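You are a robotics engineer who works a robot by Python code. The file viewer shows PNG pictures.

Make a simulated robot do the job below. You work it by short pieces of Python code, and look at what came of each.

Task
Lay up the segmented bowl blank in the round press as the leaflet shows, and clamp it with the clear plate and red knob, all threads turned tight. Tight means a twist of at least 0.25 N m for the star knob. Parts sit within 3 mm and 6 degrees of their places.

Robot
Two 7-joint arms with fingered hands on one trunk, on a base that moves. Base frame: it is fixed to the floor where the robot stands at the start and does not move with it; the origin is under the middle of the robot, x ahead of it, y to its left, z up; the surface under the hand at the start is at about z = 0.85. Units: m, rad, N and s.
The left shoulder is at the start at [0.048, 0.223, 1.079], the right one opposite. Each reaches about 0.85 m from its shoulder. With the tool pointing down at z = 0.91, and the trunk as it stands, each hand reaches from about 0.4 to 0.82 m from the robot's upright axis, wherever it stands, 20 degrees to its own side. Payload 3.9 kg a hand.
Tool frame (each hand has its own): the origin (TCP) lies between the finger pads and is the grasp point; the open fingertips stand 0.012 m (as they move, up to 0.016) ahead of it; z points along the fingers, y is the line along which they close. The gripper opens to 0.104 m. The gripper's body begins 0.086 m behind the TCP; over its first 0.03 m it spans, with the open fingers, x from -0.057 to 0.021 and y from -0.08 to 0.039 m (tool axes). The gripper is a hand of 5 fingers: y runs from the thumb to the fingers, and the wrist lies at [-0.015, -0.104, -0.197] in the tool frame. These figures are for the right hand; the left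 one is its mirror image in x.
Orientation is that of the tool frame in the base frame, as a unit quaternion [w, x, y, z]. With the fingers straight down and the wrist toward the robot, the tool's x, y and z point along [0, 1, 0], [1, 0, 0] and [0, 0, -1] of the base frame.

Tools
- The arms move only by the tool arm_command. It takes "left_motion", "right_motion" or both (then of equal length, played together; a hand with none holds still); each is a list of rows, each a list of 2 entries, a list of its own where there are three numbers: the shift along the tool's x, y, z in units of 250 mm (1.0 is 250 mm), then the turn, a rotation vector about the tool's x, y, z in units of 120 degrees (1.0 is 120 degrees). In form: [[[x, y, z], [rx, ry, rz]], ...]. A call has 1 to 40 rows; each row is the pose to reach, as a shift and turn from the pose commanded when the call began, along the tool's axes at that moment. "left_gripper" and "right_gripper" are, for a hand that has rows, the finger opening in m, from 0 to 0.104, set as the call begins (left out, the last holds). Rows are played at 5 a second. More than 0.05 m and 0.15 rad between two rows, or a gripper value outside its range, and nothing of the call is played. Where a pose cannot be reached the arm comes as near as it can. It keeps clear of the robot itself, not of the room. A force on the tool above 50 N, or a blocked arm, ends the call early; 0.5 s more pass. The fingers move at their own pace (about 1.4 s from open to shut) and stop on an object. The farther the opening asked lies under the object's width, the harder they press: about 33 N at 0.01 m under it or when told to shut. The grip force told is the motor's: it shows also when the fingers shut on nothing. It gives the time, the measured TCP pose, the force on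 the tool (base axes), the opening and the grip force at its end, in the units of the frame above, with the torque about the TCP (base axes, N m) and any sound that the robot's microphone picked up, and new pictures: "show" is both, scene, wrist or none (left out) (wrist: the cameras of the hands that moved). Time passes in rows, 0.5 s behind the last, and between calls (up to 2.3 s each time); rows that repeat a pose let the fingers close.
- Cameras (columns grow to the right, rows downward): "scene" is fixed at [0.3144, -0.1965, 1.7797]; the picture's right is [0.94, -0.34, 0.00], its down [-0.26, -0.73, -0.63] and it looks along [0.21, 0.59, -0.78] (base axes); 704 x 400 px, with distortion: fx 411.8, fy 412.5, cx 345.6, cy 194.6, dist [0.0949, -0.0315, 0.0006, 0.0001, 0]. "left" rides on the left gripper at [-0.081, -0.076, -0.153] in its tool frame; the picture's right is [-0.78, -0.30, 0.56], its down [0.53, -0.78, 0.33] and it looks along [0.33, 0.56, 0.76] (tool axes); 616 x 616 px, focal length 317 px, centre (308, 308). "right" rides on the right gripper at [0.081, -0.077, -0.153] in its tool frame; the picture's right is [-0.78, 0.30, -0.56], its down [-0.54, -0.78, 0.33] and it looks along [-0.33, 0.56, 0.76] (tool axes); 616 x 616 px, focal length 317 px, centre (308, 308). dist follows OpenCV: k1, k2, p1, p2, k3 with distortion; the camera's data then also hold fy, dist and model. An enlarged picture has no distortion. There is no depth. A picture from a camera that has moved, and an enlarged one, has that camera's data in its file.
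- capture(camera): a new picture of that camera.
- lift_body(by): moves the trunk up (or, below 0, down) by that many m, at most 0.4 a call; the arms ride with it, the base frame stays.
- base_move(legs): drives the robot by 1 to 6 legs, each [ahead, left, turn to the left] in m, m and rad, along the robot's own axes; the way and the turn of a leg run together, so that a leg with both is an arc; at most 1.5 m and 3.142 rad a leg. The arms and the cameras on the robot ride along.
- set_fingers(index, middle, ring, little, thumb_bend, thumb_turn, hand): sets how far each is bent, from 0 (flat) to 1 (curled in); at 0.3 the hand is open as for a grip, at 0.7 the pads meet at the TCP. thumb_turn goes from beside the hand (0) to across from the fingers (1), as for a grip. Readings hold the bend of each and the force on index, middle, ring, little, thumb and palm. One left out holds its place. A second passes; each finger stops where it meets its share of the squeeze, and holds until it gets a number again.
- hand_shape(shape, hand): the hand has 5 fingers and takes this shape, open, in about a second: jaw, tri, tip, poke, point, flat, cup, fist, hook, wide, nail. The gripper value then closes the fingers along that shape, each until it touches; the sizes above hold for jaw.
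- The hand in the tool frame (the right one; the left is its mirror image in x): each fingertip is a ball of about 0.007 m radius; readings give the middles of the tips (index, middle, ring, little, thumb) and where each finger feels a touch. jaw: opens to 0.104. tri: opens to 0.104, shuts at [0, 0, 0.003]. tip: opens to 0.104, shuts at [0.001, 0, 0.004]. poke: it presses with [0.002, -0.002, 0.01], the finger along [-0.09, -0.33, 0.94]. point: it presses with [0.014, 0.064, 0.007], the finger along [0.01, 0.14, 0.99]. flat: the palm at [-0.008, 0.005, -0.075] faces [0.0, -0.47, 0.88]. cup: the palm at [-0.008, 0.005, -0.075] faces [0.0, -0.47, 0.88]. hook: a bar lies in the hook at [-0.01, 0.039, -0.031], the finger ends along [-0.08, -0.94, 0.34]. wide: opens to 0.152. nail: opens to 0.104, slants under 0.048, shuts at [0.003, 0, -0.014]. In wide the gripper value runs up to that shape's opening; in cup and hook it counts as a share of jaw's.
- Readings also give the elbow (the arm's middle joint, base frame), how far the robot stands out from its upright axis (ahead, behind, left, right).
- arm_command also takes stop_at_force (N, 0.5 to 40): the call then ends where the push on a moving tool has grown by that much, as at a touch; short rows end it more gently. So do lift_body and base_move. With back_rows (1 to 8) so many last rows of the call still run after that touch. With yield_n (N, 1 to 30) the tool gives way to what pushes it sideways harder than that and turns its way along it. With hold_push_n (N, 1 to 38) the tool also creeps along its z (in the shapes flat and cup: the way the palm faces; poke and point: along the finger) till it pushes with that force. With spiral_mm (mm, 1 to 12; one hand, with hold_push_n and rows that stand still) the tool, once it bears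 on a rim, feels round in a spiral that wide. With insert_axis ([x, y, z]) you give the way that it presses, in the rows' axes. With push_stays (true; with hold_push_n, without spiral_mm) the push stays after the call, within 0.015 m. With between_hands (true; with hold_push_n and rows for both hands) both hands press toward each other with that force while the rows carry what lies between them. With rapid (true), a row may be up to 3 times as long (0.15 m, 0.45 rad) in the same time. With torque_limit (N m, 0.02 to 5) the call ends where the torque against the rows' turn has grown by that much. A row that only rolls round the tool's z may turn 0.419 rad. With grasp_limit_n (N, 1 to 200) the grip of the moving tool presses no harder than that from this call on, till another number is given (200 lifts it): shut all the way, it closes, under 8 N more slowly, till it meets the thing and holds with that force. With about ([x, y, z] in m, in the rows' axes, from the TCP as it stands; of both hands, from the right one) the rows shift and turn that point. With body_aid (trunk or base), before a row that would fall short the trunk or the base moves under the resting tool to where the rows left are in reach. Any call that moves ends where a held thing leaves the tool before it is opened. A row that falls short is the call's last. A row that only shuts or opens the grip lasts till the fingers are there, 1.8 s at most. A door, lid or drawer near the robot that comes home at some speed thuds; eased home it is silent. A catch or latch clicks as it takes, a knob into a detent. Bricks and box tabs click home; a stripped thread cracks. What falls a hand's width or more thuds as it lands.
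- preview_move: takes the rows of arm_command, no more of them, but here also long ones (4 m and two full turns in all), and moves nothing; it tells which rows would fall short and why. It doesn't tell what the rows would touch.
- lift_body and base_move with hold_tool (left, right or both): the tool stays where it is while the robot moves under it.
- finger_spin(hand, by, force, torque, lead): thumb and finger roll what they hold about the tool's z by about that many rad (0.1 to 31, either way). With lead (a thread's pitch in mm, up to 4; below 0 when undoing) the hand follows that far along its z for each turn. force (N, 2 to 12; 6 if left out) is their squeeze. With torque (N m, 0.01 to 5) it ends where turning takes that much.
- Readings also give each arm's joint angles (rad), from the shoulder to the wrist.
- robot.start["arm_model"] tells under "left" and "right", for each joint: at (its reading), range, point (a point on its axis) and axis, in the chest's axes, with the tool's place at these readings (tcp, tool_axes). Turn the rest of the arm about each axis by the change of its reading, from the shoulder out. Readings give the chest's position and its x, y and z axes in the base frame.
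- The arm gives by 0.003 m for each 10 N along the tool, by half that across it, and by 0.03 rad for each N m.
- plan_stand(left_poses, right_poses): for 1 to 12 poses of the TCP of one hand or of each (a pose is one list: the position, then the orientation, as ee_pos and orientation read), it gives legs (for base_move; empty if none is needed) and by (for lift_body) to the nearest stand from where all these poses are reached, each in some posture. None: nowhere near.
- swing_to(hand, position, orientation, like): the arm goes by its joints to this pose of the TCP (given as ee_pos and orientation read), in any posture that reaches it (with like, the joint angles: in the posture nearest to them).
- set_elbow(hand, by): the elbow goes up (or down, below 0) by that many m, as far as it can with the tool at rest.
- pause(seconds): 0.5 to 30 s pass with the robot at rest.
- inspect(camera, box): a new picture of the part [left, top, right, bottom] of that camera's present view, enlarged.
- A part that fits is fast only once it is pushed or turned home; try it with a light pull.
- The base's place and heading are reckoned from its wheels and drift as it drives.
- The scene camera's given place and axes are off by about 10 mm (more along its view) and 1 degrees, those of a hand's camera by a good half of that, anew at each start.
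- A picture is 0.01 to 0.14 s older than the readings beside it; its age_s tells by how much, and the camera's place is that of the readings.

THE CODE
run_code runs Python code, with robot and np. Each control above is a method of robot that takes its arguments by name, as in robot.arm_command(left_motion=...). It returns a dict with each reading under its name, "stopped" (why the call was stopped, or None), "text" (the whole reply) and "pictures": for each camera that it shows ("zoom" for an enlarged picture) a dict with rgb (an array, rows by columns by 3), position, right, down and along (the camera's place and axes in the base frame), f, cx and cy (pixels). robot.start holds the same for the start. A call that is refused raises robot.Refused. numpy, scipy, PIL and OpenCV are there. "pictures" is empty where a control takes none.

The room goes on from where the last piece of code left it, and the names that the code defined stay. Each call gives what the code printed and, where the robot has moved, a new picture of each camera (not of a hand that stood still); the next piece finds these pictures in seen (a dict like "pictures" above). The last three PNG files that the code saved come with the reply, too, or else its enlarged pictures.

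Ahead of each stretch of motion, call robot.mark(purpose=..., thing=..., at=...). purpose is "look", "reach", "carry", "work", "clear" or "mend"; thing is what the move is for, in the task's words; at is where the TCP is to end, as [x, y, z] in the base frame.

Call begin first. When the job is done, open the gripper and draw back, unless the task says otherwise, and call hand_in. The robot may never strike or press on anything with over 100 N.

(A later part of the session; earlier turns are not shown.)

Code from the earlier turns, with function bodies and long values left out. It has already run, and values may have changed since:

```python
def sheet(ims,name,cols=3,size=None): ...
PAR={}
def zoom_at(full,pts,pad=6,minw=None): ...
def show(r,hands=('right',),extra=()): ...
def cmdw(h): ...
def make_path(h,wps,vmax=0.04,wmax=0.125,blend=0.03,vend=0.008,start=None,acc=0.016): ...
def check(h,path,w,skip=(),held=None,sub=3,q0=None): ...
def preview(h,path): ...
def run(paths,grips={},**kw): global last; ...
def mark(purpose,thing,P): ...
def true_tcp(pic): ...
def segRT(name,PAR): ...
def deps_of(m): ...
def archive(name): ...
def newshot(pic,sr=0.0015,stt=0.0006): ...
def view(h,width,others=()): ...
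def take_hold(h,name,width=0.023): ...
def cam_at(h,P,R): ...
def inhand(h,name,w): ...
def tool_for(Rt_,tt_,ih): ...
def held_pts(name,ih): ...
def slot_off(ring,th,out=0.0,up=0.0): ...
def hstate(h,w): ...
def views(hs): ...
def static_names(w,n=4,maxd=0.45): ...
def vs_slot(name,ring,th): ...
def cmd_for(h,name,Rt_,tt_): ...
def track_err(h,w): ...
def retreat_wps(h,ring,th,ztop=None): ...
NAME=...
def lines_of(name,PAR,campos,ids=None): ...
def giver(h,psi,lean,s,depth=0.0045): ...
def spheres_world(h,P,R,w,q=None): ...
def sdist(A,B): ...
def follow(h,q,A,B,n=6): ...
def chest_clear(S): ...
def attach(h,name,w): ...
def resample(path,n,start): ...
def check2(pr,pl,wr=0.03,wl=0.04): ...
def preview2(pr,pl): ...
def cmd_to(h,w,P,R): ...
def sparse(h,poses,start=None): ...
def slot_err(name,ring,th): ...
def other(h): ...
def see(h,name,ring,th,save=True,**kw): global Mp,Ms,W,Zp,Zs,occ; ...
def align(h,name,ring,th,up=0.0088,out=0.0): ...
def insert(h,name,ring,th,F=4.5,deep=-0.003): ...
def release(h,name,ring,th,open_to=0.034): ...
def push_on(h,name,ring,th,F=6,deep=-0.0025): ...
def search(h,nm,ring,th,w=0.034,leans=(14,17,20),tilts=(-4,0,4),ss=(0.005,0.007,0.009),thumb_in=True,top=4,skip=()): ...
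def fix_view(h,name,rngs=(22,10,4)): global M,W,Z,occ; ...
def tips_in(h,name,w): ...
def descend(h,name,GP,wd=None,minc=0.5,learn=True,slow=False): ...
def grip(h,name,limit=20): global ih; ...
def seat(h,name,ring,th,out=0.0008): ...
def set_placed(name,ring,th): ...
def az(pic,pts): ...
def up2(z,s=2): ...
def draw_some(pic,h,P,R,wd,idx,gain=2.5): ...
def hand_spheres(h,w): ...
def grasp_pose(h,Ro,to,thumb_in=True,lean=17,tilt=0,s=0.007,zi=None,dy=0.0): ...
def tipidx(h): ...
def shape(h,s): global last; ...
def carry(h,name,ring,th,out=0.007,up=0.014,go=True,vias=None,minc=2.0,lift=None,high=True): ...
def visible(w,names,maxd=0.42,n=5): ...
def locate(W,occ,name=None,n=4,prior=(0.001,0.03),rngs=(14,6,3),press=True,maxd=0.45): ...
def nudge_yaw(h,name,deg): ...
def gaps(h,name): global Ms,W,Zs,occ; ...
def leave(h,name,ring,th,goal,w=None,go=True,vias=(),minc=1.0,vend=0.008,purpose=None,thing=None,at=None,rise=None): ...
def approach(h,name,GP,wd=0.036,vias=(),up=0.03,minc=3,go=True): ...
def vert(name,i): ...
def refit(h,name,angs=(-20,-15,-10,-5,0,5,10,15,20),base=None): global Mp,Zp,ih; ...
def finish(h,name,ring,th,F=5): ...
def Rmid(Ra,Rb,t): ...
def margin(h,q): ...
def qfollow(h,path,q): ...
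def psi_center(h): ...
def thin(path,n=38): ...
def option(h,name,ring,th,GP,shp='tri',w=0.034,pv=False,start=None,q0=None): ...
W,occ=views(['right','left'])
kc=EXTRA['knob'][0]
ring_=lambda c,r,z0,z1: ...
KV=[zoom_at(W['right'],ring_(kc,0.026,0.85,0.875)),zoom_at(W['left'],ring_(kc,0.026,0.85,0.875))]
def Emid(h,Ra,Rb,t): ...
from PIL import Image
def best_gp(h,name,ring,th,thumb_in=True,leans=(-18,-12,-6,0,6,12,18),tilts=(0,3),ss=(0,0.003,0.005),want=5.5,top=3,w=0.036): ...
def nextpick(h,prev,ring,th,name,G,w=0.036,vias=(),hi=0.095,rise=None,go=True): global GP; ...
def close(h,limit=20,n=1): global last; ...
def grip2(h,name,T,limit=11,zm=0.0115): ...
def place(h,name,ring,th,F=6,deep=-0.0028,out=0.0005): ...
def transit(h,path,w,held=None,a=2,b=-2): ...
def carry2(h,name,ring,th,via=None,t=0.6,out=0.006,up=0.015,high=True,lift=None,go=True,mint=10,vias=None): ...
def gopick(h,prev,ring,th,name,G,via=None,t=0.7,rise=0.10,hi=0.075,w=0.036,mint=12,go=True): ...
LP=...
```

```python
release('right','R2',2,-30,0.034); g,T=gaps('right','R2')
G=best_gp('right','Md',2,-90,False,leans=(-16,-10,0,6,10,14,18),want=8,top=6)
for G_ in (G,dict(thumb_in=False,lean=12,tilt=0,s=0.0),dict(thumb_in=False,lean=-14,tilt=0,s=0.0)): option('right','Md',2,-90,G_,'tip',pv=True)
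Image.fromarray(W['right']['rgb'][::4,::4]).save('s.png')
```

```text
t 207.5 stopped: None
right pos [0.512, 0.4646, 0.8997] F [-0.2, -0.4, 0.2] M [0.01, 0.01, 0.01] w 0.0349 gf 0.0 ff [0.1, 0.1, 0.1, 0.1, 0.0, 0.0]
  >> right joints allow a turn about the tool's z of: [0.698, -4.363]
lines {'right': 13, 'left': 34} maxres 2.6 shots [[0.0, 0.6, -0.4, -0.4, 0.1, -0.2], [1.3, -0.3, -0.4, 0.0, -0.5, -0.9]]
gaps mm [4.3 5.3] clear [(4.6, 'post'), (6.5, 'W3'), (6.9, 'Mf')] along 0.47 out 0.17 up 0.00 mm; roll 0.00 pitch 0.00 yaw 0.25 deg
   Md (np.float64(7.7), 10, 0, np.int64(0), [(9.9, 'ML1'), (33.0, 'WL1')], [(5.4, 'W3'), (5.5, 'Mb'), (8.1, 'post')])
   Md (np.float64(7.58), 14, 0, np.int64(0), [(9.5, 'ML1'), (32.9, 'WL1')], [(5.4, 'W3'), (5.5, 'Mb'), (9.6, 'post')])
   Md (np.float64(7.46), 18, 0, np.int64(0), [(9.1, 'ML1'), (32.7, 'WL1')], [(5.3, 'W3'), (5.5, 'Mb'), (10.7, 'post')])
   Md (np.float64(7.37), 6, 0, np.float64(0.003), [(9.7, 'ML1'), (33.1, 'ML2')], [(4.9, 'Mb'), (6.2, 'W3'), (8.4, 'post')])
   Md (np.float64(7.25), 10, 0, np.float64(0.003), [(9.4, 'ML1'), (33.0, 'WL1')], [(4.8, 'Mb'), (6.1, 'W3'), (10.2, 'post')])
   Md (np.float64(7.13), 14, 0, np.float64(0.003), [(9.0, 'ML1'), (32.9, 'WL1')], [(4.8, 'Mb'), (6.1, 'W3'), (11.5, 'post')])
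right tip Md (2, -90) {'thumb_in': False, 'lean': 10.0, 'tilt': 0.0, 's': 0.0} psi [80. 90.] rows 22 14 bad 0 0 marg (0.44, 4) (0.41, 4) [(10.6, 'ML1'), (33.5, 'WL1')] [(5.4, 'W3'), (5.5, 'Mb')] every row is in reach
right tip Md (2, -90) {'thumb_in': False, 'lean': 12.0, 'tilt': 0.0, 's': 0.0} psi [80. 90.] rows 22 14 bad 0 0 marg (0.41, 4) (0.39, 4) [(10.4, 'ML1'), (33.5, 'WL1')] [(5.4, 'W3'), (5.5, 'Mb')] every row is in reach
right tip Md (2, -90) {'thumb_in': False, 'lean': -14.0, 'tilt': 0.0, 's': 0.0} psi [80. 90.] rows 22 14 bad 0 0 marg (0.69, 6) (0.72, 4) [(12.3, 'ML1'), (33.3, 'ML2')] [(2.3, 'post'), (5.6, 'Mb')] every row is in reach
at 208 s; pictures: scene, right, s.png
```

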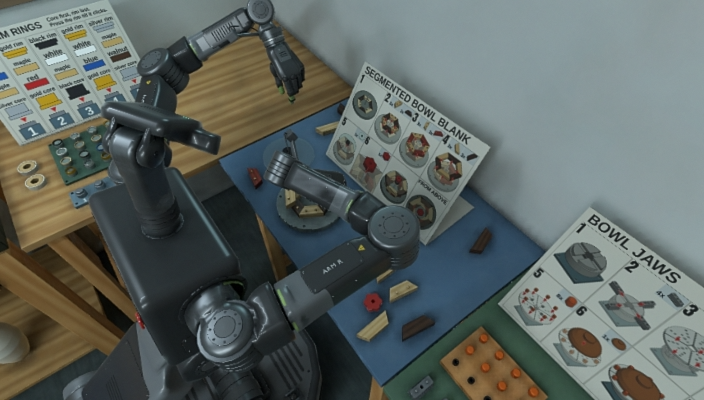

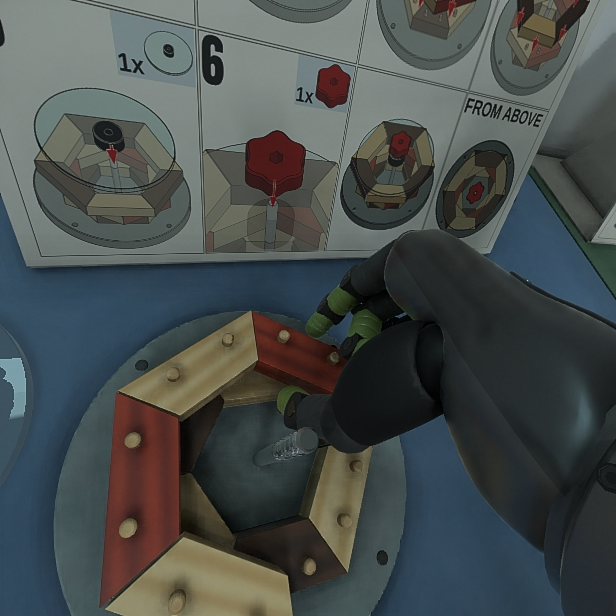

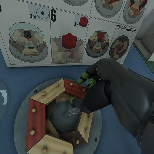

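```python
T=gopick('right','R2',2,-30,'Md',dict(thumb_in=False,lean=14,tilt=0,s=0.001,zi=0.012),rise=0.075,hi=0.075)
```

```text
22 ([(4.5, 'post', 0), (4.6, 'R2', 0), (10.4, 'W3', 0), (10.8, 'Mf', 0), (20.7, 'Me', 0)], 'ikfail 0', array([ 1.68,  1.41, -1.49,  2.13,  1.87, -0.99, -0.83])) every row is in reach ('arms', np.float64(0.177), 'chest', np.float64(0.114))
[(35.2, 'post', 2), (42.0, 'Md', 19), (53.1, 'R2', 3)] [(9.7, 'ML1'), (32.8, 'ML2')] 0
22 ([(4.5, 'post', 0), (4.6, 'R2', 0), (10.4, 'W3', 0), (10.8, 'Mf', 0), (20.7, 'Me', 0)], 'ikfail 0', array([ 1.68,  1.41, -1.49,  2.13,  1.87, -0.99, -0.83])) every row is in reach ('arms', np.float64(0.177), 'chest', np.float64(0.114))
t 213.0 stopped: None
right pos [0.5825, 0.1526, 0.8959] F [-1.0, -0.2, 0.2] M [0.01, 0.02, -0.02] w 0.0363 gf 0.1 ff [0.1, 0.1, 0.0, 0.0, 0.0, 0.0]
   joint angles [1.726, 1.419, -1.541, 2.133, 1.878, -0.979, -0.836]
  >> right joints allow a turn about the tool's z of: [1.047, -2.967]
[('Md', 'r', 8, 1.4), ('ML2', 'r', 2, 0.9), ('WL1', 'r', 7, 1.7), ('ML1', 'r', 6, 0.5)]
shot [-0.7 -0.5  0.5  0.2 -0.4 -1.1]
corr [-0.7  1.2  1. ] [(5.0, 'Md'), (9.6, 'ML1'), (32.8, 'ML2')]
t 214.1 stopped: None
right pos [0.5818, 0.1553, 0.8672] F [0.1, -0.6, -0.6] M [-0.02, 0.0, 0.02] w 0.0363 gf 0.0 ff [0.0, 0.1, 0.0, 0.0, 0.1, 0.0]
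  >> right joints allow a turn about the tool's z of: [1.047, -2.967]
[('Md', 'r', 7, 1.6), ('ML2', 'r', 2, 0.5), ('WL1', 'r', 7, 1.5), ('ML1', 'r', 5, 0.6)]
shot [-0.6  0.5 -1.1 -1.5 -0.5  0. ]
tips [[-0.0011, 0.0259, 0.012], [-0.0006, -0.0252, 0.0122]] [(4.1, 'Md'), (5.0, 'table'), (8.8, 'ML1')]
at 214 s; pictures: scene, right, a.png
```

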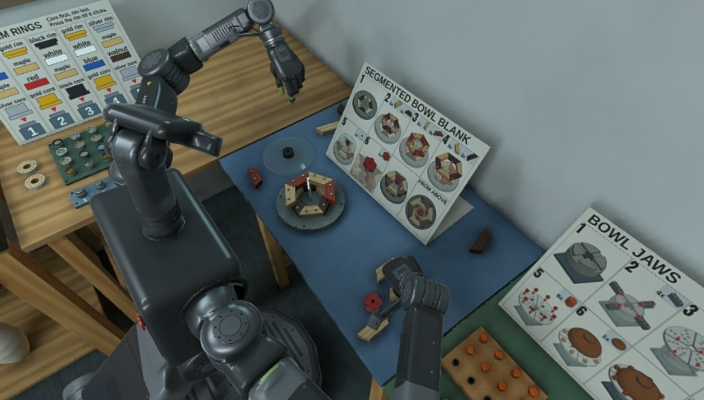

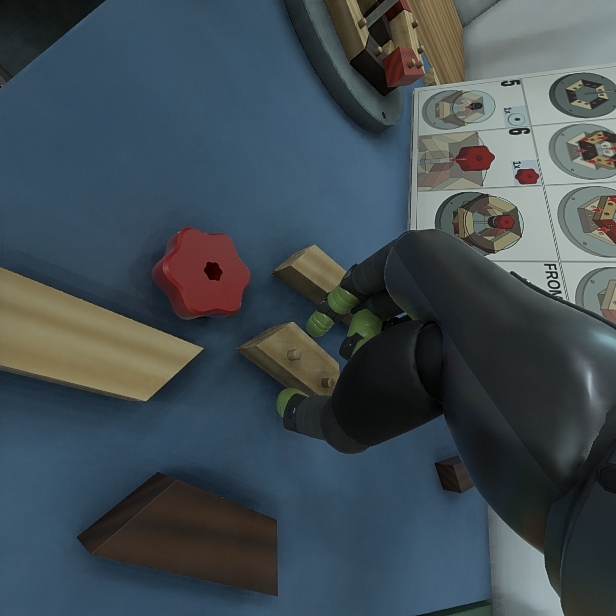

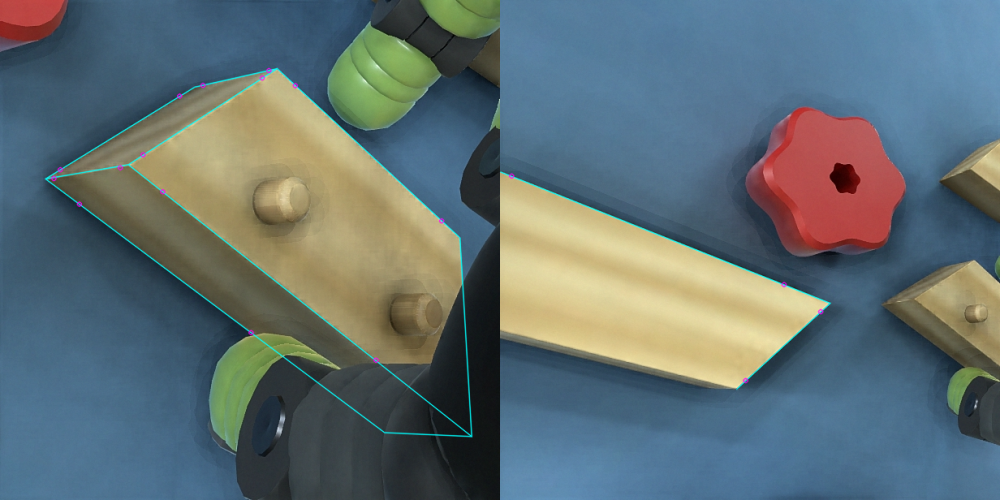

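```python
w_=fix_view('right','Md') if False else None
grip('right','Md',11)
W,occ=views(['right']); Zs,Ms,_,_=locate(W,occ,None,press=False)
KV.append(zoom_at(W['right'],ring_(kc,0.026,0.85,0.875)))
e,a=carry2('right','Md',2,-90,high=False,via=[0.585,0.17,0.96],t=0.7)
```

```text
t 215.2 stopped: None
right pos [0.5817, 0.1553, 0.8674] F [0.9, -0.8, 0.5] M [-0.03, -0.02, -0.02] w 0.0214 gf 11.1 ff [7.4, 0.0, 0.0, 0.1, 7.4, 0.0]
  >> right joints allow a turn about the tool's z of: [1.047, -2.967]
[('ML2', 'r', 2, 0.9), ('WL1', 'r', 7, 1.3), ('ML1', 'r', 7, 0.8), ('W3', 'r', 4, 3.1)]
[('Md', 'r', 7, 1.1)]
moved by grip (along,across,deg) [-0.06 -0.34] 1.34
free fit - table fit [-0.    0.15 -0.08] [0.4  0.2  0.03] sd [0.18 0.12 1.04 5.66 7.41 4.13] res 0.8
tips [[-0.001, 0.0172, 0.011], [-0.0011, -0.0183, 0.0137]]
lines {'right': 30} maxres 2.9 shots [[-2.4, 1.6, -1.4, -1.4, -0.2, 0.2]]
12 ([(4.4, 'held-R2', 11), (9.0, 'held-Mb', 11), (9.1, 'held-W3', 11), (14.9, 'post', 11), (15.2, 'ML1', 0)], 'ikfail 0', array([ 1.84,  0.55, -1.57,  2.16,  1.41, -0.95,  0.08])) every row is in reach ('arms', np.float64(0.242), 'chest', np.float64(0.098))
[(30.7, 'held-R2', 8), (40.7, 'held-knob', 2), (43.3, 'held-R2', 7)] [(0.601, -0.005, 0.882), (0.594, 0.068, 0.936), (0.583, 0.18, 0.955), (0.57, 0.274, 0.936)]
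12 ([(4.4, 'held-R2', 11), (9.0, 'held-Mb', 11), (9.1, 'held-W3', 11), (14.9, 'post', 11), (15.2, 'ML1', 0)], 'ikfail 0', array([ 1.84,  0.55, -1.57,  2.16,  1.41, -0.95,  0.08])) every row is in reach ('arms', np.float64(0.242), 'chest', np.float64(0.098))
t 218.8 stopped: None
right pos [0.474, 0.4214, 0.917] F [-0.4, -0.4, 0.8] M [0.03, 0.02, -0.04] w 0.0205 gf 10.7 ff [10.4, 0.0, 0.0, 0.1, 10.4, 0.1]
   joint angles [1.827, 0.564, -1.569, 2.171, 1.4, -0.948, 0.072]
  >> right joints allow a turn about the tool's z of: [2.443, -3.316]
lines {'right': 16, 'left': 33} maxres 1.7 shots [[-1.5, -0.3, -0.1, -0.0, -1.5, -0.9], [1.1, -1.5, -2.1, 0.2, -1.1, -0.2]]
[('Md', 'r', 7, 1.4), ('Md', 'l', 11, 1.0)]
inhand change [  0.4  -0.1  -0.1 -13.3  -4.2  10.6] sd [0.1  0.07 0.27 3.17 3.68 3.11]
>> along -0.61 out 7.53 up 14.48 mm; roll -0.39 pitch 0.23 yaw -0.80 deg
at 219 s; pictures: scene, right, a.png
```

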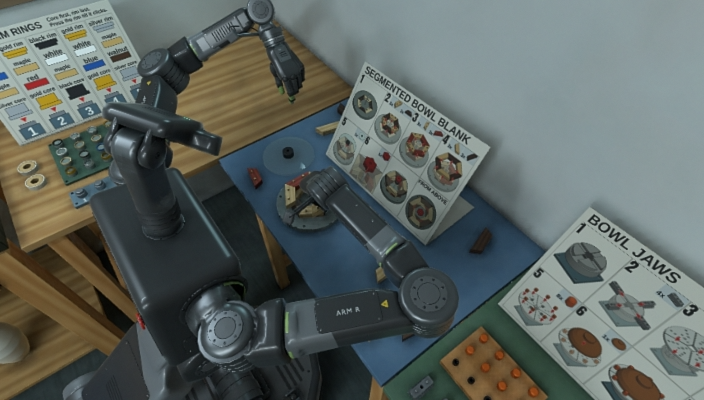

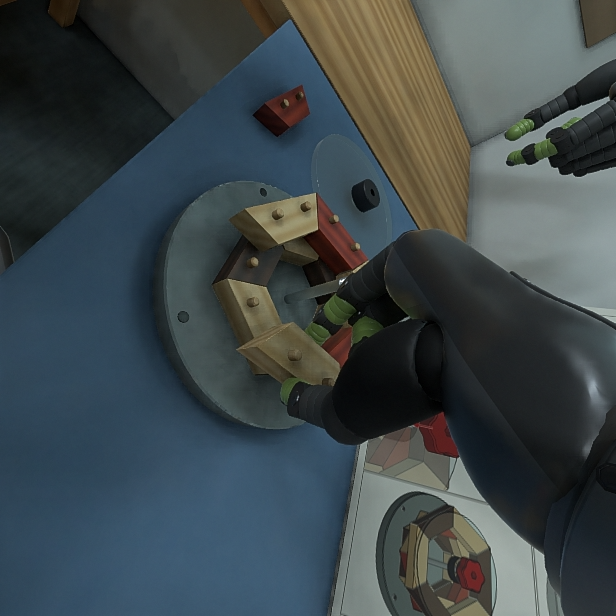

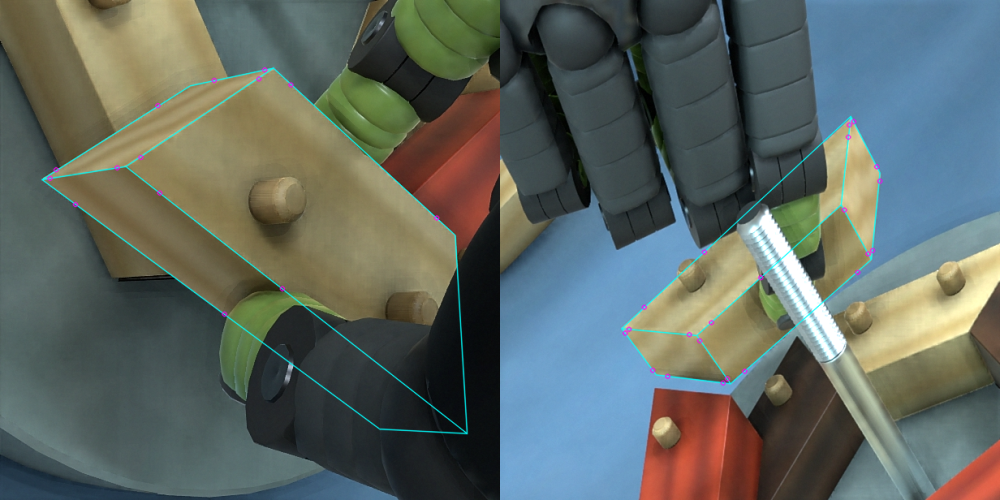

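```python
e,a=place('right','Md',2,-90,out=0.0005)
```

```text
t 220.7 stopped: None
right pos [0.4723, 0.4302, 0.902] F [0.0, -0.8, 3.6] M [-0.01, -0.03, -0.01] w 0.0203 gf 10.8 ff [10.4, 0.1, 0.0, 0.0, 11.7, 0.0]
  >> right joints allow a turn about the tool's z of: [2.443, -3.316]
lines {'right': 18, 'left': 34} maxres 2.7 shots [[0.4, -0.1, -0.6, -0.0, -1.1, 0.1], [1.0, -1.7, -2.1, 0.1, -1.1, -0.1]]
[('Md', 'r', 7, 1.1), ('Md', 'l', 7, 0.9)]
inhand change [ 0.5  0.1 -0.7  1.4 -3.2 -0.4] sd [0.11 0.08 0.28 3.33 4.22 3.23]
>> along -0.46 out -0.52 up -0.01 mm; roll 0.08 pitch 0.17 yaw -0.21 deg
at 221 s; pictures: scene, right, a.png
```

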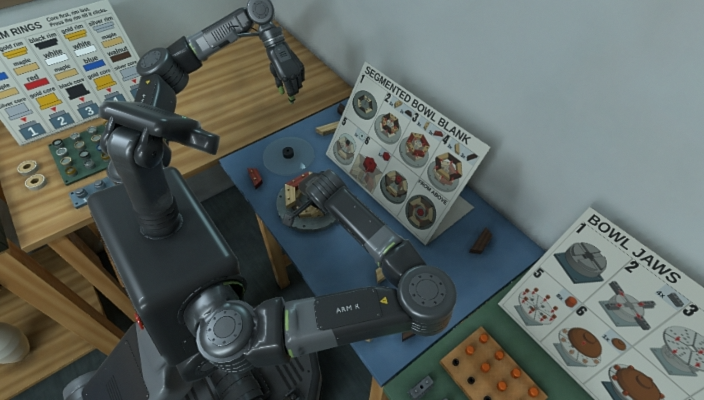

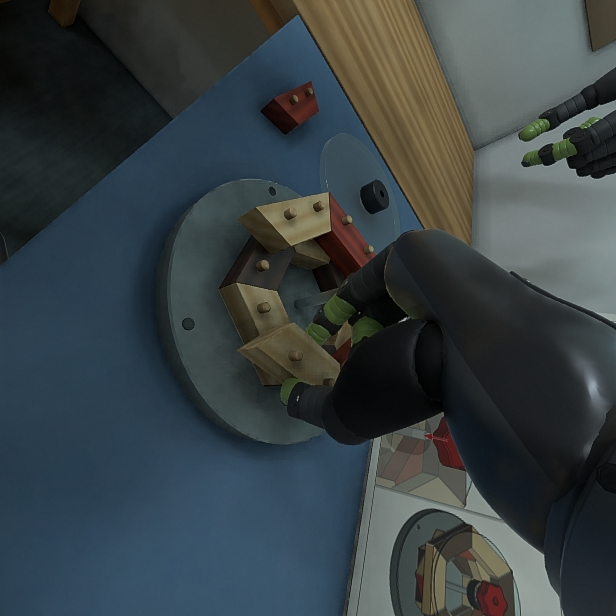

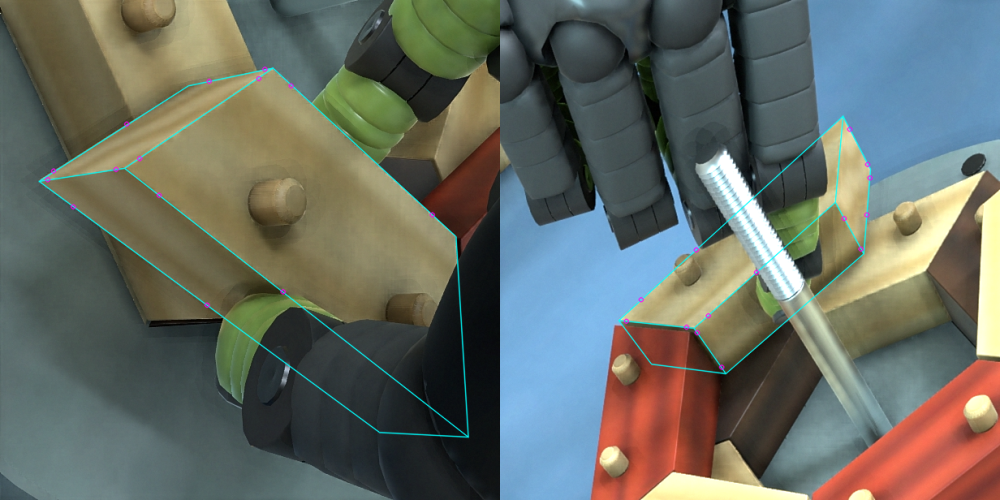

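```python
release('right','Md',2,-90,0.034); g,T=gaps('right','Md')
for lean,s in ((-16,-0.002),(16,0.002)):
    option('left','R3',2,-150,dict(thumb_in=True,lean=lean,tilt=1.5,s=s),'tip',pv=True)
for h,nm,th,ti in [('right','ML1',-60,False),('right','WL1',-120,False),('right','ML2',180,True),('right','ML2',60,True),('right','WL2',120,True),('left','ML3',60,False),('left','WL3',0,True),('left','WL3',0,False)]:
    G=best_gp(h,nm,3,th,ti,leans=(-20,-10,0,10,20),ss=(0,0.003),want=8,top=2); option(h,nm,3,th,G,'tip')
Image.fromarray(W['right']['rgb'][::4,::4]).save('s.png')
```

```text
t 223.1 stopped: None
right pos [0.4726, 0.4305, 0.9019] F [0.1, 0.3, -0.5] M [0.0, -0.02, -0.01] w 0.0349 gf 0.1 ff [0.1, 0.0, 0.1, 0.1, 0.0, 0.0]
  >> right joints allow a turn about the tool's z of: [2.443, -3.316]
lines {'right': 21, 'left': 37} maxres 3.4 shots [[0.3, -0.5, -0.6, -0.2, -1.1, 0.1], [0.8, -1.5, -2.1, 0.1, -1.0, -0.1]]
gaps mm [4.8 4.1] clear [(6.2, 'Mb'), (6.9, 'W3'), (8.4, 'post')] along -0.34 out -0.55 up 0.00 mm; roll 0.00 pitch 0.00 yaw -0.17 deg
left tip R3 (2, -150) {'thumb_in': True, 'lean': -16.0, 'tilt': 1.5, 's': -0.002} psi [-191. -150.] rows 19 12 bad 0 0 marg (0.14, 6) (0.42, 5) [(22.6, 'plate'), (35.5, 'Mc')] [(5.0, 'post'), (6.7, 'W2')] every row is in reach
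left tip R3 (2, -150) {'thumb_in': True, 'lean': 16.0, 'tilt': 1.5, 's': 0.002} psi [-191. -150.] rows 19 12 bad 0 0 marg (0.13, 6) (0.47, 4) [(19.3, 'plate'), (47.6, 'Mc')] [(5.0, 'post'), (5.9, 'Mb')] every row is in reach
   ML1 (8.0, 0, 0, 0, [(37.9, 'ML2'), (55.6, 'knob')], [(5.6, 'Md'), (6.5, 'R2'), (12.5, 'post')])
   ML1 (np.float64(7.7), -10, 0, np.int64(0), [(39.9, 'ML2'), (58.0, 'knob')], [(5.7, 'Md'), (6.6, 'R2'), (11.2, 'post')])
right tip ML1 (3, -60) {'thumb_in': False, 'lean': 0.0, 'tilt': 0.0, 's': 0.0} psi [ 92. 120.] rows 12 13 bad 0 0 marg (0.62, 4) (0.75, 6) [(37.5, 'ML2'), (55.7, 'knob')] [(5.6, 'Md'), (6.5, 'R2')] 
   WL1 (8.0, 0, 0, 0, [(39.6, 'ML2'), (48.7, 'knob')], [(6.1, 'Md'), (12.5, 'post'), (19.9, 'Mb')])
   WL1 (np.float64(7.7), -10, 0, np.int64(0), [(42.1, 'ML2'), (51.6, 'knob')], [(6.2, 'Md'), (11.2, 'post'), (19.9, 'Mb')])
right tip WL1 (3, -120) {'thumb_in': False, 'lean': 0.0, 'tilt': 0.0, 's': 0.0} psi [80. 60.] rows 16 16 bad 0 0 marg (0.63, 4) (0.27, 4) [(39.8, 'ML2'), (49.1, 'knob')] [(6.1, 'Md'), (12.5, 'post')] 
   ML2 (7.55, 0, 3, 0, [(9.8, 'knob'), (31.8, 'WL1')], [(5.8, 'Mc'), (8.5, 'post'), (22.2, 'W2')])
   ML2 (np.float64(7.4), 20, 0, np.int64(0), [(11.0, 'knob'), (34.6, 'WL1')], [(6.8, 'Mc'), (11.2, 'post'), (21.4, 'W2')])
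right tip ML2 (3, 180) {'thumb_in': True, 'lean': 0.0, 'tilt': 3.0, 's': 0.0} psi [ 93. 180.] rows 15 19 bad 0 0 marg (0.32, 4) (0.33, 6) [(10.1, 'knob'), (32.1, 'WL1')] [(5.8, 'Mc'), (8.5, 'post')] 
   ML2 (7.55, 0, 3, 0, [(9.8, 'knob'), (31.8, 'WL1')], [(5.9, 'Me'), (6.4, 'R1'), (8.5, 'post')])
   ML2 (np.float64(7.4), 20, 0, np.int64(0), [(11.0, 'knob'), (34.6, 'WL1')], [(6.9, 'Me'), (7.1, 'R1'), (11.2, 'post')])
right tip ML2 (3, 60) {'thumb_in': True, 'lean': 0.0, 'tilt': 3.0, 's': 0.0} psi [93. 60.] rows 15 18 bad 0 0 marg (0.32, 4) (0.55, 2) [(10.1, 'knob'), (32.1, 'WL1')] [(5.9, 'Me'), (6.4, 'R1')] 
   WL2 (np.float64(-2.2), 20, 3, np.float64(0.003), [(-0.7, 'leaflet2'), (50.7, 'leaflet')], [(4.5, 'R1'), (7.1, 'Mc'), (15.9, 'post')])
   WL2 (np.float64(-3.35), 20, 3, np.int64(0), [(-2.3, 'leaflet2'), (50.6, 'leaflet')], [(5.4, 'R1'), (6.1, 'Mc'), (14.1, 'post')])
right tip WL2 (3, 120) {'thumb_in': True, 'lean': 20.0, 'tilt': 3.0, 's': 0.003} psi [106. 120.] rows 17 20 bad 0 0 marg (0.57, 6) (0.59, 4) [(-0.7, 'leaflet2'), (50.7, 'leaflet')] [(4.5, 'R1'), (7.1, 'Mc')] 
   ML3 (8.0, 0, 0, 0, [(34.4, 'leaflet'), (45.7, 'WL3')], [(5.8, 'R1'), (6.3, 'Me'), (12.5, 'post')])
   ML3 (np.float64(7.7), -10, 0, np.int64(0), [(34.4, 'WL3'), (35.6, 'leaflet')], [(5.9, 'R1'), (6.4, 'Me'), (11.2, 'post')])
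left tip ML3 (3, 60) {'thumb_in': False, 'lean': 0.0, 'tilt': 0.0, 's': 0.0} psi [-103. -120.] rows 8 13 bad 0 0 marg (0.31, 6) (0.55, 6) [(34.4, 'leaflet'), (45.7, 'WL3')] [(5.8, 'R1'), (6.3, 'Me')] 
   WL3 (np.float64(7.4), -20, 0, np.int64(0), [(23.2, 'ML3'), (59.4, 'wall')], [(6.3, 'Me'), (7.1, 'R2'), (11.1, 'post')])
   WL3 (np.float64(7.25), -10, 0, np.float64(-0.003), [(25.4, 'ML3'), (35.3, 'leaflet')], [(6.6, 'R2'), (6.7, 'Me'), (8.1, 'post')])
left tip WL3 (3, 0) {'thumb_in': True, 'lean': -20.0, 'tilt': 0.0, 's': 0.0} psi [3. 0.] rows 18 15 bad 0 0 marg (0.94, 3) (0.23, 4) [(23.5, 'ML3'), (59.8, 'wall')] [(6.3, 'Me'), (7.1, 'R2')] 
   WL3 (np.float64(-41.35), 20, 3, np.int64(0), [(-40.3, 'wall'), (23.2, 'ML3')], [(5.0, 'R2'), (5.1, 'Me'), (17.0, 'post')])
   WL3 (np.float64(-41.6), 20, 3, np.float64(0.003), [(-40.1, 'wall'), (26.1, 'ML3')], [(4.3, 'Me'), (5.9, 'R2'), (17.5, 'Mf')])
left tip WL3 (3, 0) {'thumb_in': False, 'lean': 20.0, 'tilt': 3.0, 's': 0.0} psi [-177. -180.] rows 17 15 bad 10 7 marg (0.01, 7) (0.07, 5) [(-40.3, 'wall'), (23.5, 'ML3')] [(5.0, 'R2'), (5.1, 'Me')]
at 223 s; pictures: scene, right, s.png
```

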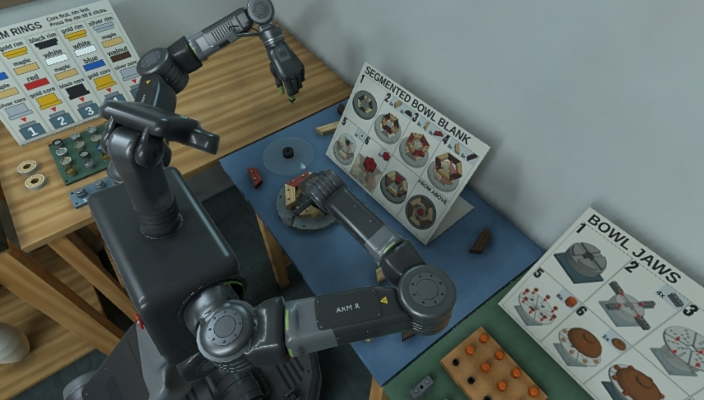

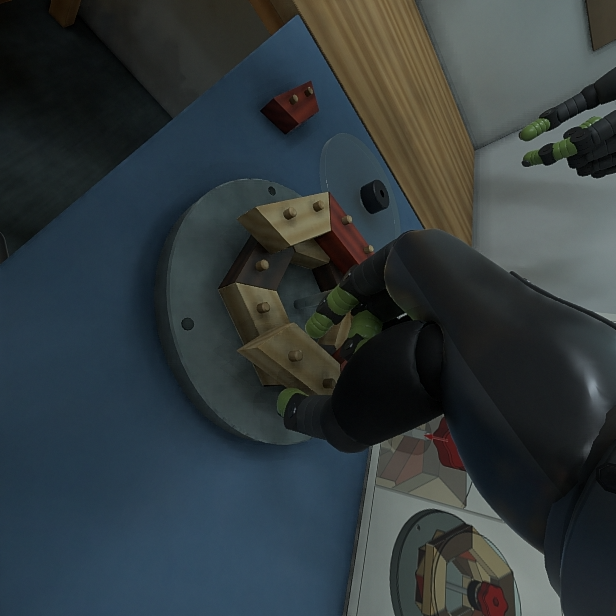

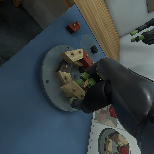

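```python
def pad(a,b):
    n=max(len(a),len(b)); return a+[a[-1]]*(n-len(a)), b+[b[-1]]*(n-len(b))
GML1=dict(thumb_in=False,lean=0,tilt=0,s=0.0,zi=0.012)
Pm,Rm=grasp_pose('right',*segRT('ML1',PAR),**GML1)
pr=leave('right','Md',2,-90,goal=[(Pm+[0,0,0.11],Rm)],w=0.036,go=False,rise=0.075)
GP=dict(thumb_in=True,lean=-16,tilt=1.5,s=-0.002,zi=0.012)
Pg,Rg=grasp_pose('left',*segRT('R3',PAR),**GP)
pl=make_path('left',[(Pg+[0,0,0.075],Rg,0.03),(Pg+[0,0,0.03],Rg)],vend=0.005,acc=0.014)
print(len(pr),len(pl),transit('right',pr,0.036),check('left',pl,0.037),preview('left',pl+[(Pg,Rg)]))
pr,pl=pad(pr,pl); c2=check2(pr,pl); print(c2[:6])
assert g.min()>0.002 and c2[1]>0.03
mark('reach',NAME['R3'],Pg); r=run({'right':pr,'left':pl},{'right':0.036,'left':0.036}); show(r,('right','left'))
T=descend('left','R3',GP)
```

```text
11 ([(3.3, 'Md', 0), (8.3, 'post', 0), (9.6, 'Mb', 0), (10.3, 'W3', 0), (22.0, 'R2', 0)], 'ikfail 0', array([ 1.8 ,  1.07, -1.4 ,  1.85,  2.15, -1.35, -0.8 ])) every row is in reach ('arms', np.float64(0.236), 'chest', np.float64(0.1))
11 18 [(28.9, 'post', 2), (57.7, 'Md', 3), (74.1, 'Md', 4)] ([(19.8, 'R3', 17), (34.4, 'table', 17), (40.4, 'plate', 17), (45.0, 'Mc', 17), (45.9, 'R1', 17)], 'ikfail 0', array([ 1.93,  0.81, -1.83,  2.12,  2.11, -1.92, -1.93])) every row is in reach
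('arms', np.float64(0.227), 'chest', np.float64(0.1), 'ikfail', 0)
t 227.7 stopped: None
right pos [0.5769, 0.2168, 0.9745] F [-0.3, -0.5, 0.1] M [0.0, 0.0, -0.03] w 0.0364 gf 0.0 ff [0.0, 0.0, 0.0, 0.1, 0.0, 0.1]
left pos [0.3386, 0.6208, 0.8981] F [-1.1, 0.5, -0.6] M [-0.03, 0.02, 0.03] w 0.0377 gf 0.0 ff [0.1, 0.1, 0.0, 0.1, 0.0, 0.0]
  >> left joints allow a turn about the tool's z of: [1.396, -2.094]
  >> right joints allow a turn about the tool's z of: [3.84, -2.443]
[('R3', 'l', 7, 1.0)]
shot [-0.2 -0.2 -0.   0.7  0.2 -0.5]
corr [-0.7  0.  -1.7] [(5.7, 'R3'), (21.6, 'plate'), (35.7, 'Mc')]
t 228.8 stopped: None
left pos [0.3379, 0.624, 0.8673] F [-0.2, -0.4, 0.1] M [-0.01, 0.01, -0.02] w 0.0377 gf 0.1 ff [0.0, 0.1, 0.0, 0.1, 0.1, 0.0]
  >> left joints allow a turn about the tool's z of: [1.571, -2.094]
[('R3', 'l', 7, 1.1)]
shot [-1.3  0.8  0.2 -0.6 -1.2 -0.2]
tips [[-0.0014, -0.0248, 0.0115], [0.0, 0.0255, 0.0143]] [(5.2, 'table'), (5.7, 'R3'), (20.9, 'plate')]
at 229 s; pictures: scene, right, left, a.png
```

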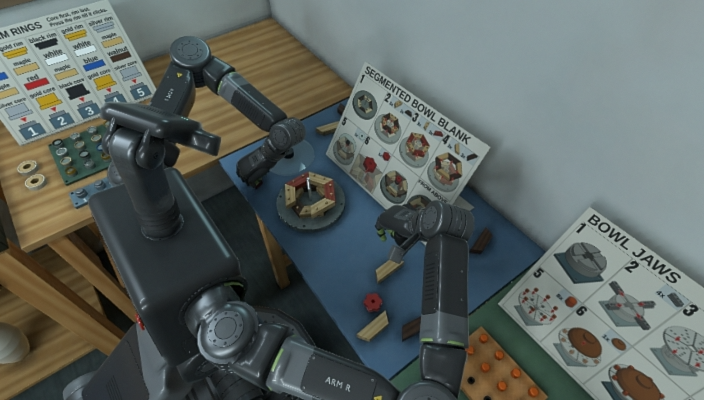

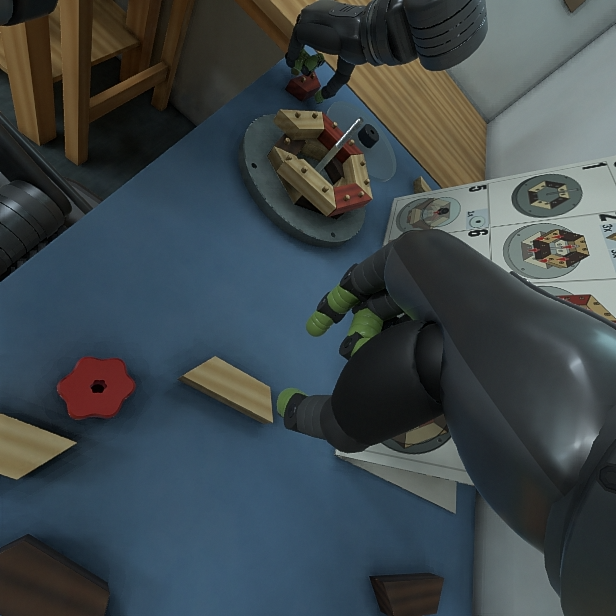

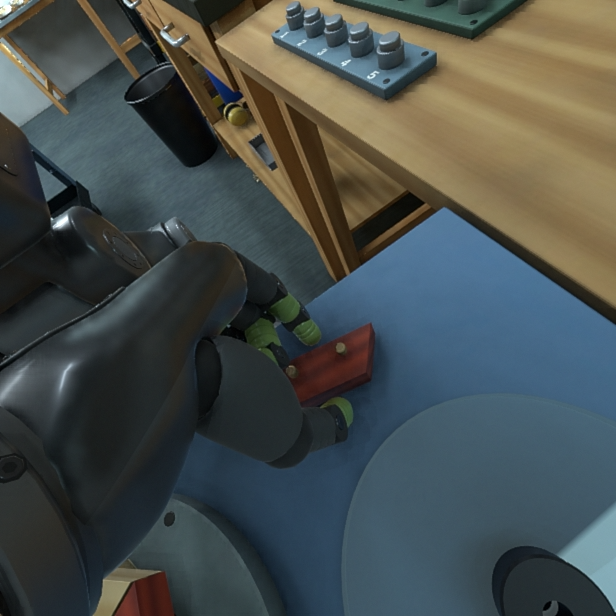

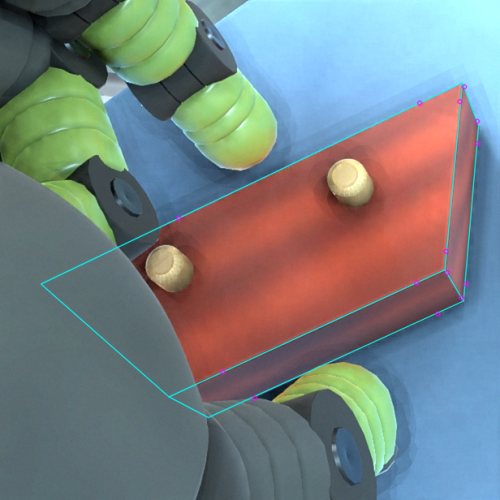

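```python
grip('left','R3',11)
p=carry2('left','R3',2,-150,high=False,via=[0.49,0.36,0.965],t=0.7,go=False,out=0.008,up=0.017)
```

```text
t 230.3 stopped: None
left pos [0.3379, 0.624, 0.8675] F [0.2, -0.8, 1.3] M [-0.01, -0.01, 0.02] w 0.0242 gf 10.5 ff [9.0, 0.1, 0.0, 0.1, 9.1, 0.0]
  >> left joints allow a turn about the tool's z of: [1.571, -2.094]
[('R3', 'l', 7, 1.3)]
moved by grip (along,across,deg) [-1.46  1.59] -0.93
free fit - table fit [0.39 0.1  1.07] [ 0.42  0.19 -0.03] sd [ 0.22  0.16  0.98 10.93  7.09  3.79] res 1.0
tips [[-0.0006, -0.0181, 0.0119], [-0.0002, 0.0192, 0.0129]]
11 ([(3.9, 'held-Mc', 10), (4.1, 'held-Md', 10), (10.4, 'post', 10), (11.0, 'held-Mb', 10), (11.0, 'held-W2', 10)], 'ikfail 0', array([ 2.06,  0.35, -1.93,  1.72,  2.54, -1.44, -1.39])) every row is in reach ('arms', np.float64(0.142), 'chest', np.float64(0.137))
[(23.9, 'held-R1', 3), (24.7, 'post', 7), (30.8, 'held-Mc', 4)] [(0.489, 0.509, 0.878), (0.489, 0.446, 0.936), (0.495, 0.347, 0.959), (0.516, 0.307, 0.924)]
at 230 s; pictures: scene, left, a.png
```

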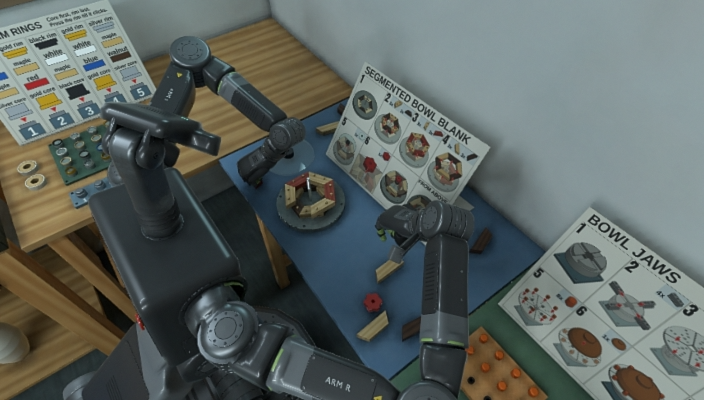

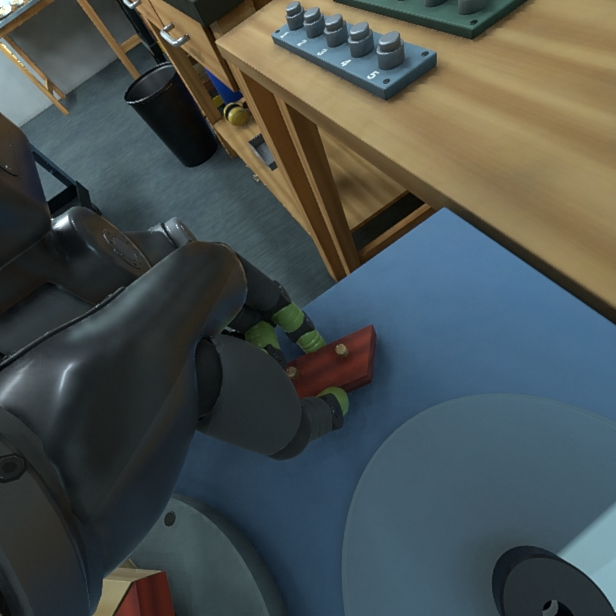

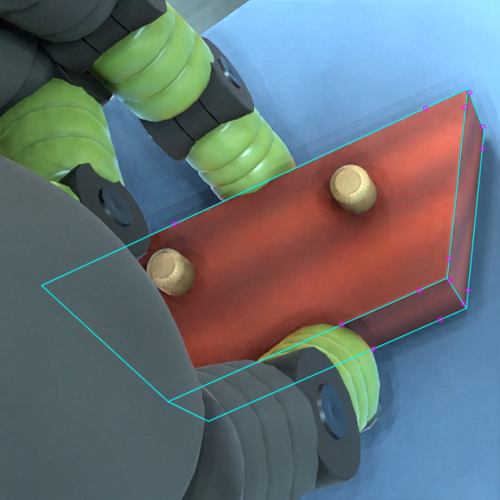

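```python
e,a=carry2('left','R3',2,-150,high=False,via=[0.49,0.36,0.965],t=0.7,out=0.008,up=0.018)
```

```text
11 ([(3.9, 'held-Mc', 10), (4.1, 'held-Md', 10), (10.6, 'post', 10), (12.0, 'held-Mb', 10), (12.0, 'held-W2', 10)], 'ikfail 0', array([ 2.06,  0.35, -1.93,  1.72,  2.54, -1.45, -1.39])) every row is in reach ('arms', np.float64(0.142), 'chest', np.float64(0.137))
[(23.9, 'held-R1', 3), (24.9, 'post', 7), (30.8, 'held-Mc', 4)] [(0.489, 0.509, 0.878), (0.489, 0.446, 0.936), (0.495, 0.347, 0.959), (0.516, 0.307, 0.925)]
11 ([(3.9, 'held-Mc', 10), (4.1, 'held-Md', 10), (10.6, 'post', 10), (12.0, 'held-Mb', 10), (12.0, 'held-W2', 10)], 'ikfail 0', array([ 2.06,  0.35, -1.93,  1.72,  2.54, -1.45, -1.39])) every row is in reach ('arms', np.float64(0.142), 'chest', np.float64(0.137))
t 232.9 stopped: None
left pos [0.4182, 0.436, 0.9208] F [1.2, 0.3, 0.4] M [-0.01, 0.02, 0.03] w 0.0242 gf 11.1 ff [9.3, 0.1, 0.0, 0.0, 9.3, 0.1]
   joint angles [2.018, 0.361, -1.878, 1.719, 2.505, -1.477, -1.351]
  >> left joints allow a turn about the tool's z of: [1.92, -1.92]
lines {'left': 16, 'right': 25} maxres 2.4 shots [[-0.2, 1.7, 0.3, -0.4, -0.3, -0.9], [-2.0, -1.8, 0.4, 0.9, -0.2, -0.4]]
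[('R3', 'l', 7, 1.2), ('R3', 'r', 4, 0.8)]
inhand change [ 0.2 -0.4 -0.5  2.9  2.8  0.1] sd [0.11 0.12 0.25 6.84 6.07 3.13]
>> along -0.31 out 6.77 up 18.04 mm; roll 0.06 pitch 0.75 yaw -0.09 deg
at 233 s; pictures: scene, left, a.png
```

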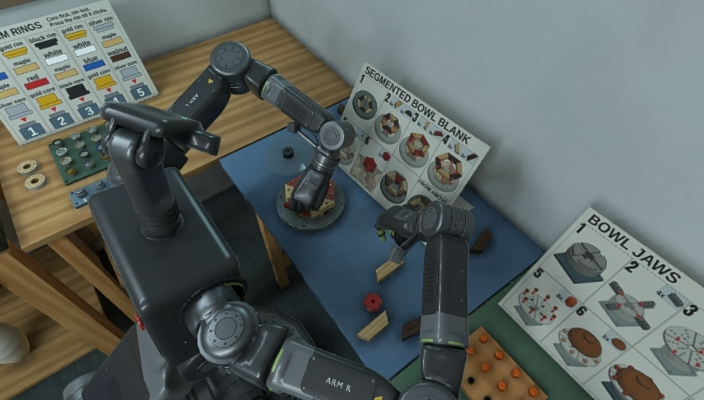

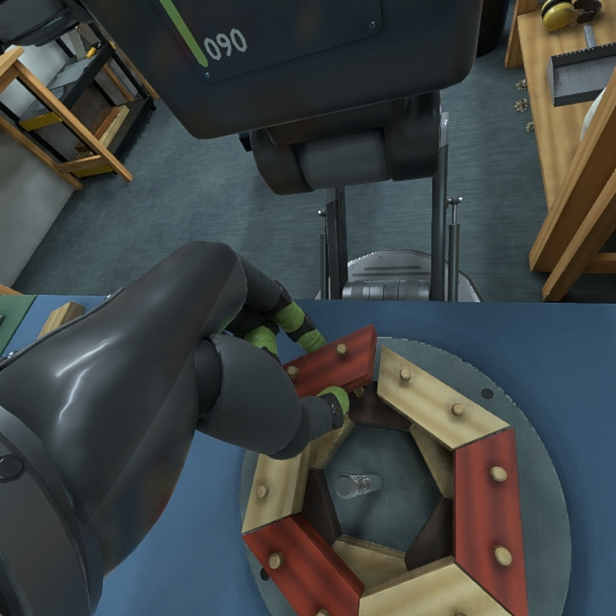

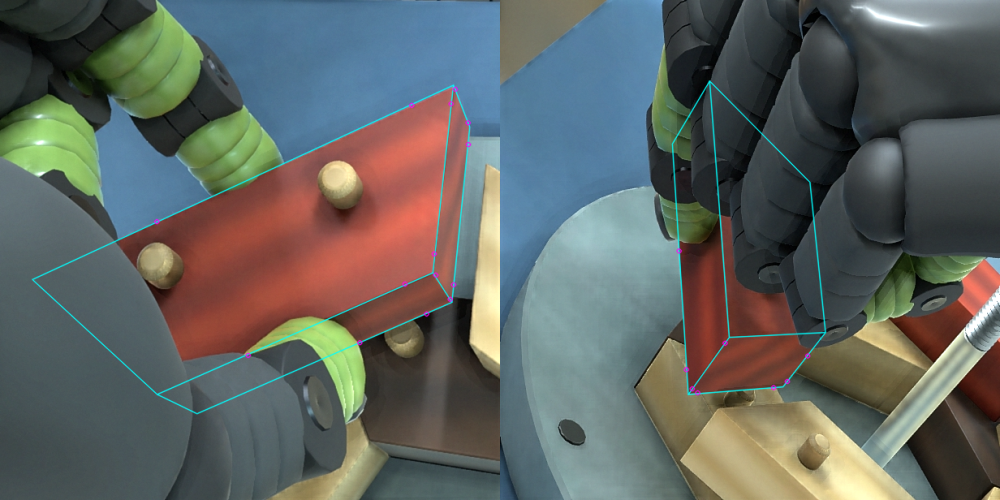

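```python
e,a=place('left','R3',2,-150,out=0.001)
```

```text
t 235.0 stopped: None
left pos [0.4234, 0.4391, 0.9016] F [0.8, 0.1, 4.4] M [-0.06, 0.03, -0.01] w 0.0232 gf 10.8 ff [10.0, 0.0, 0.0, 0.0, 10.3, 0.0]
  >> left joints allow a turn about the tool's z of: [1.92, -1.745]
lines {'left': 15, 'right': 20} maxres 3.2 shots [[-0.3, 0.1, -0.9, -0.3, -1.1, -0.9], [-1.9, -0.9, 0.1, 1.1, -0.3, -0.3]]
[('R3', 'l', 4, 0.6), ('R3', 'r', 1, 0.4)]
inhand change [ -0.6  -0.3  -1.1 -35.9  -7.6 -33.7] sd [ 0.18  0.17  0.32 10.24  9.93  4.21]
>> along 0.57 out 0.52 up 0.11 mm; roll 1.16 pitch 0.19 yaw 2.36 deg
at 235 s; pictures: scene, left, a.png
```

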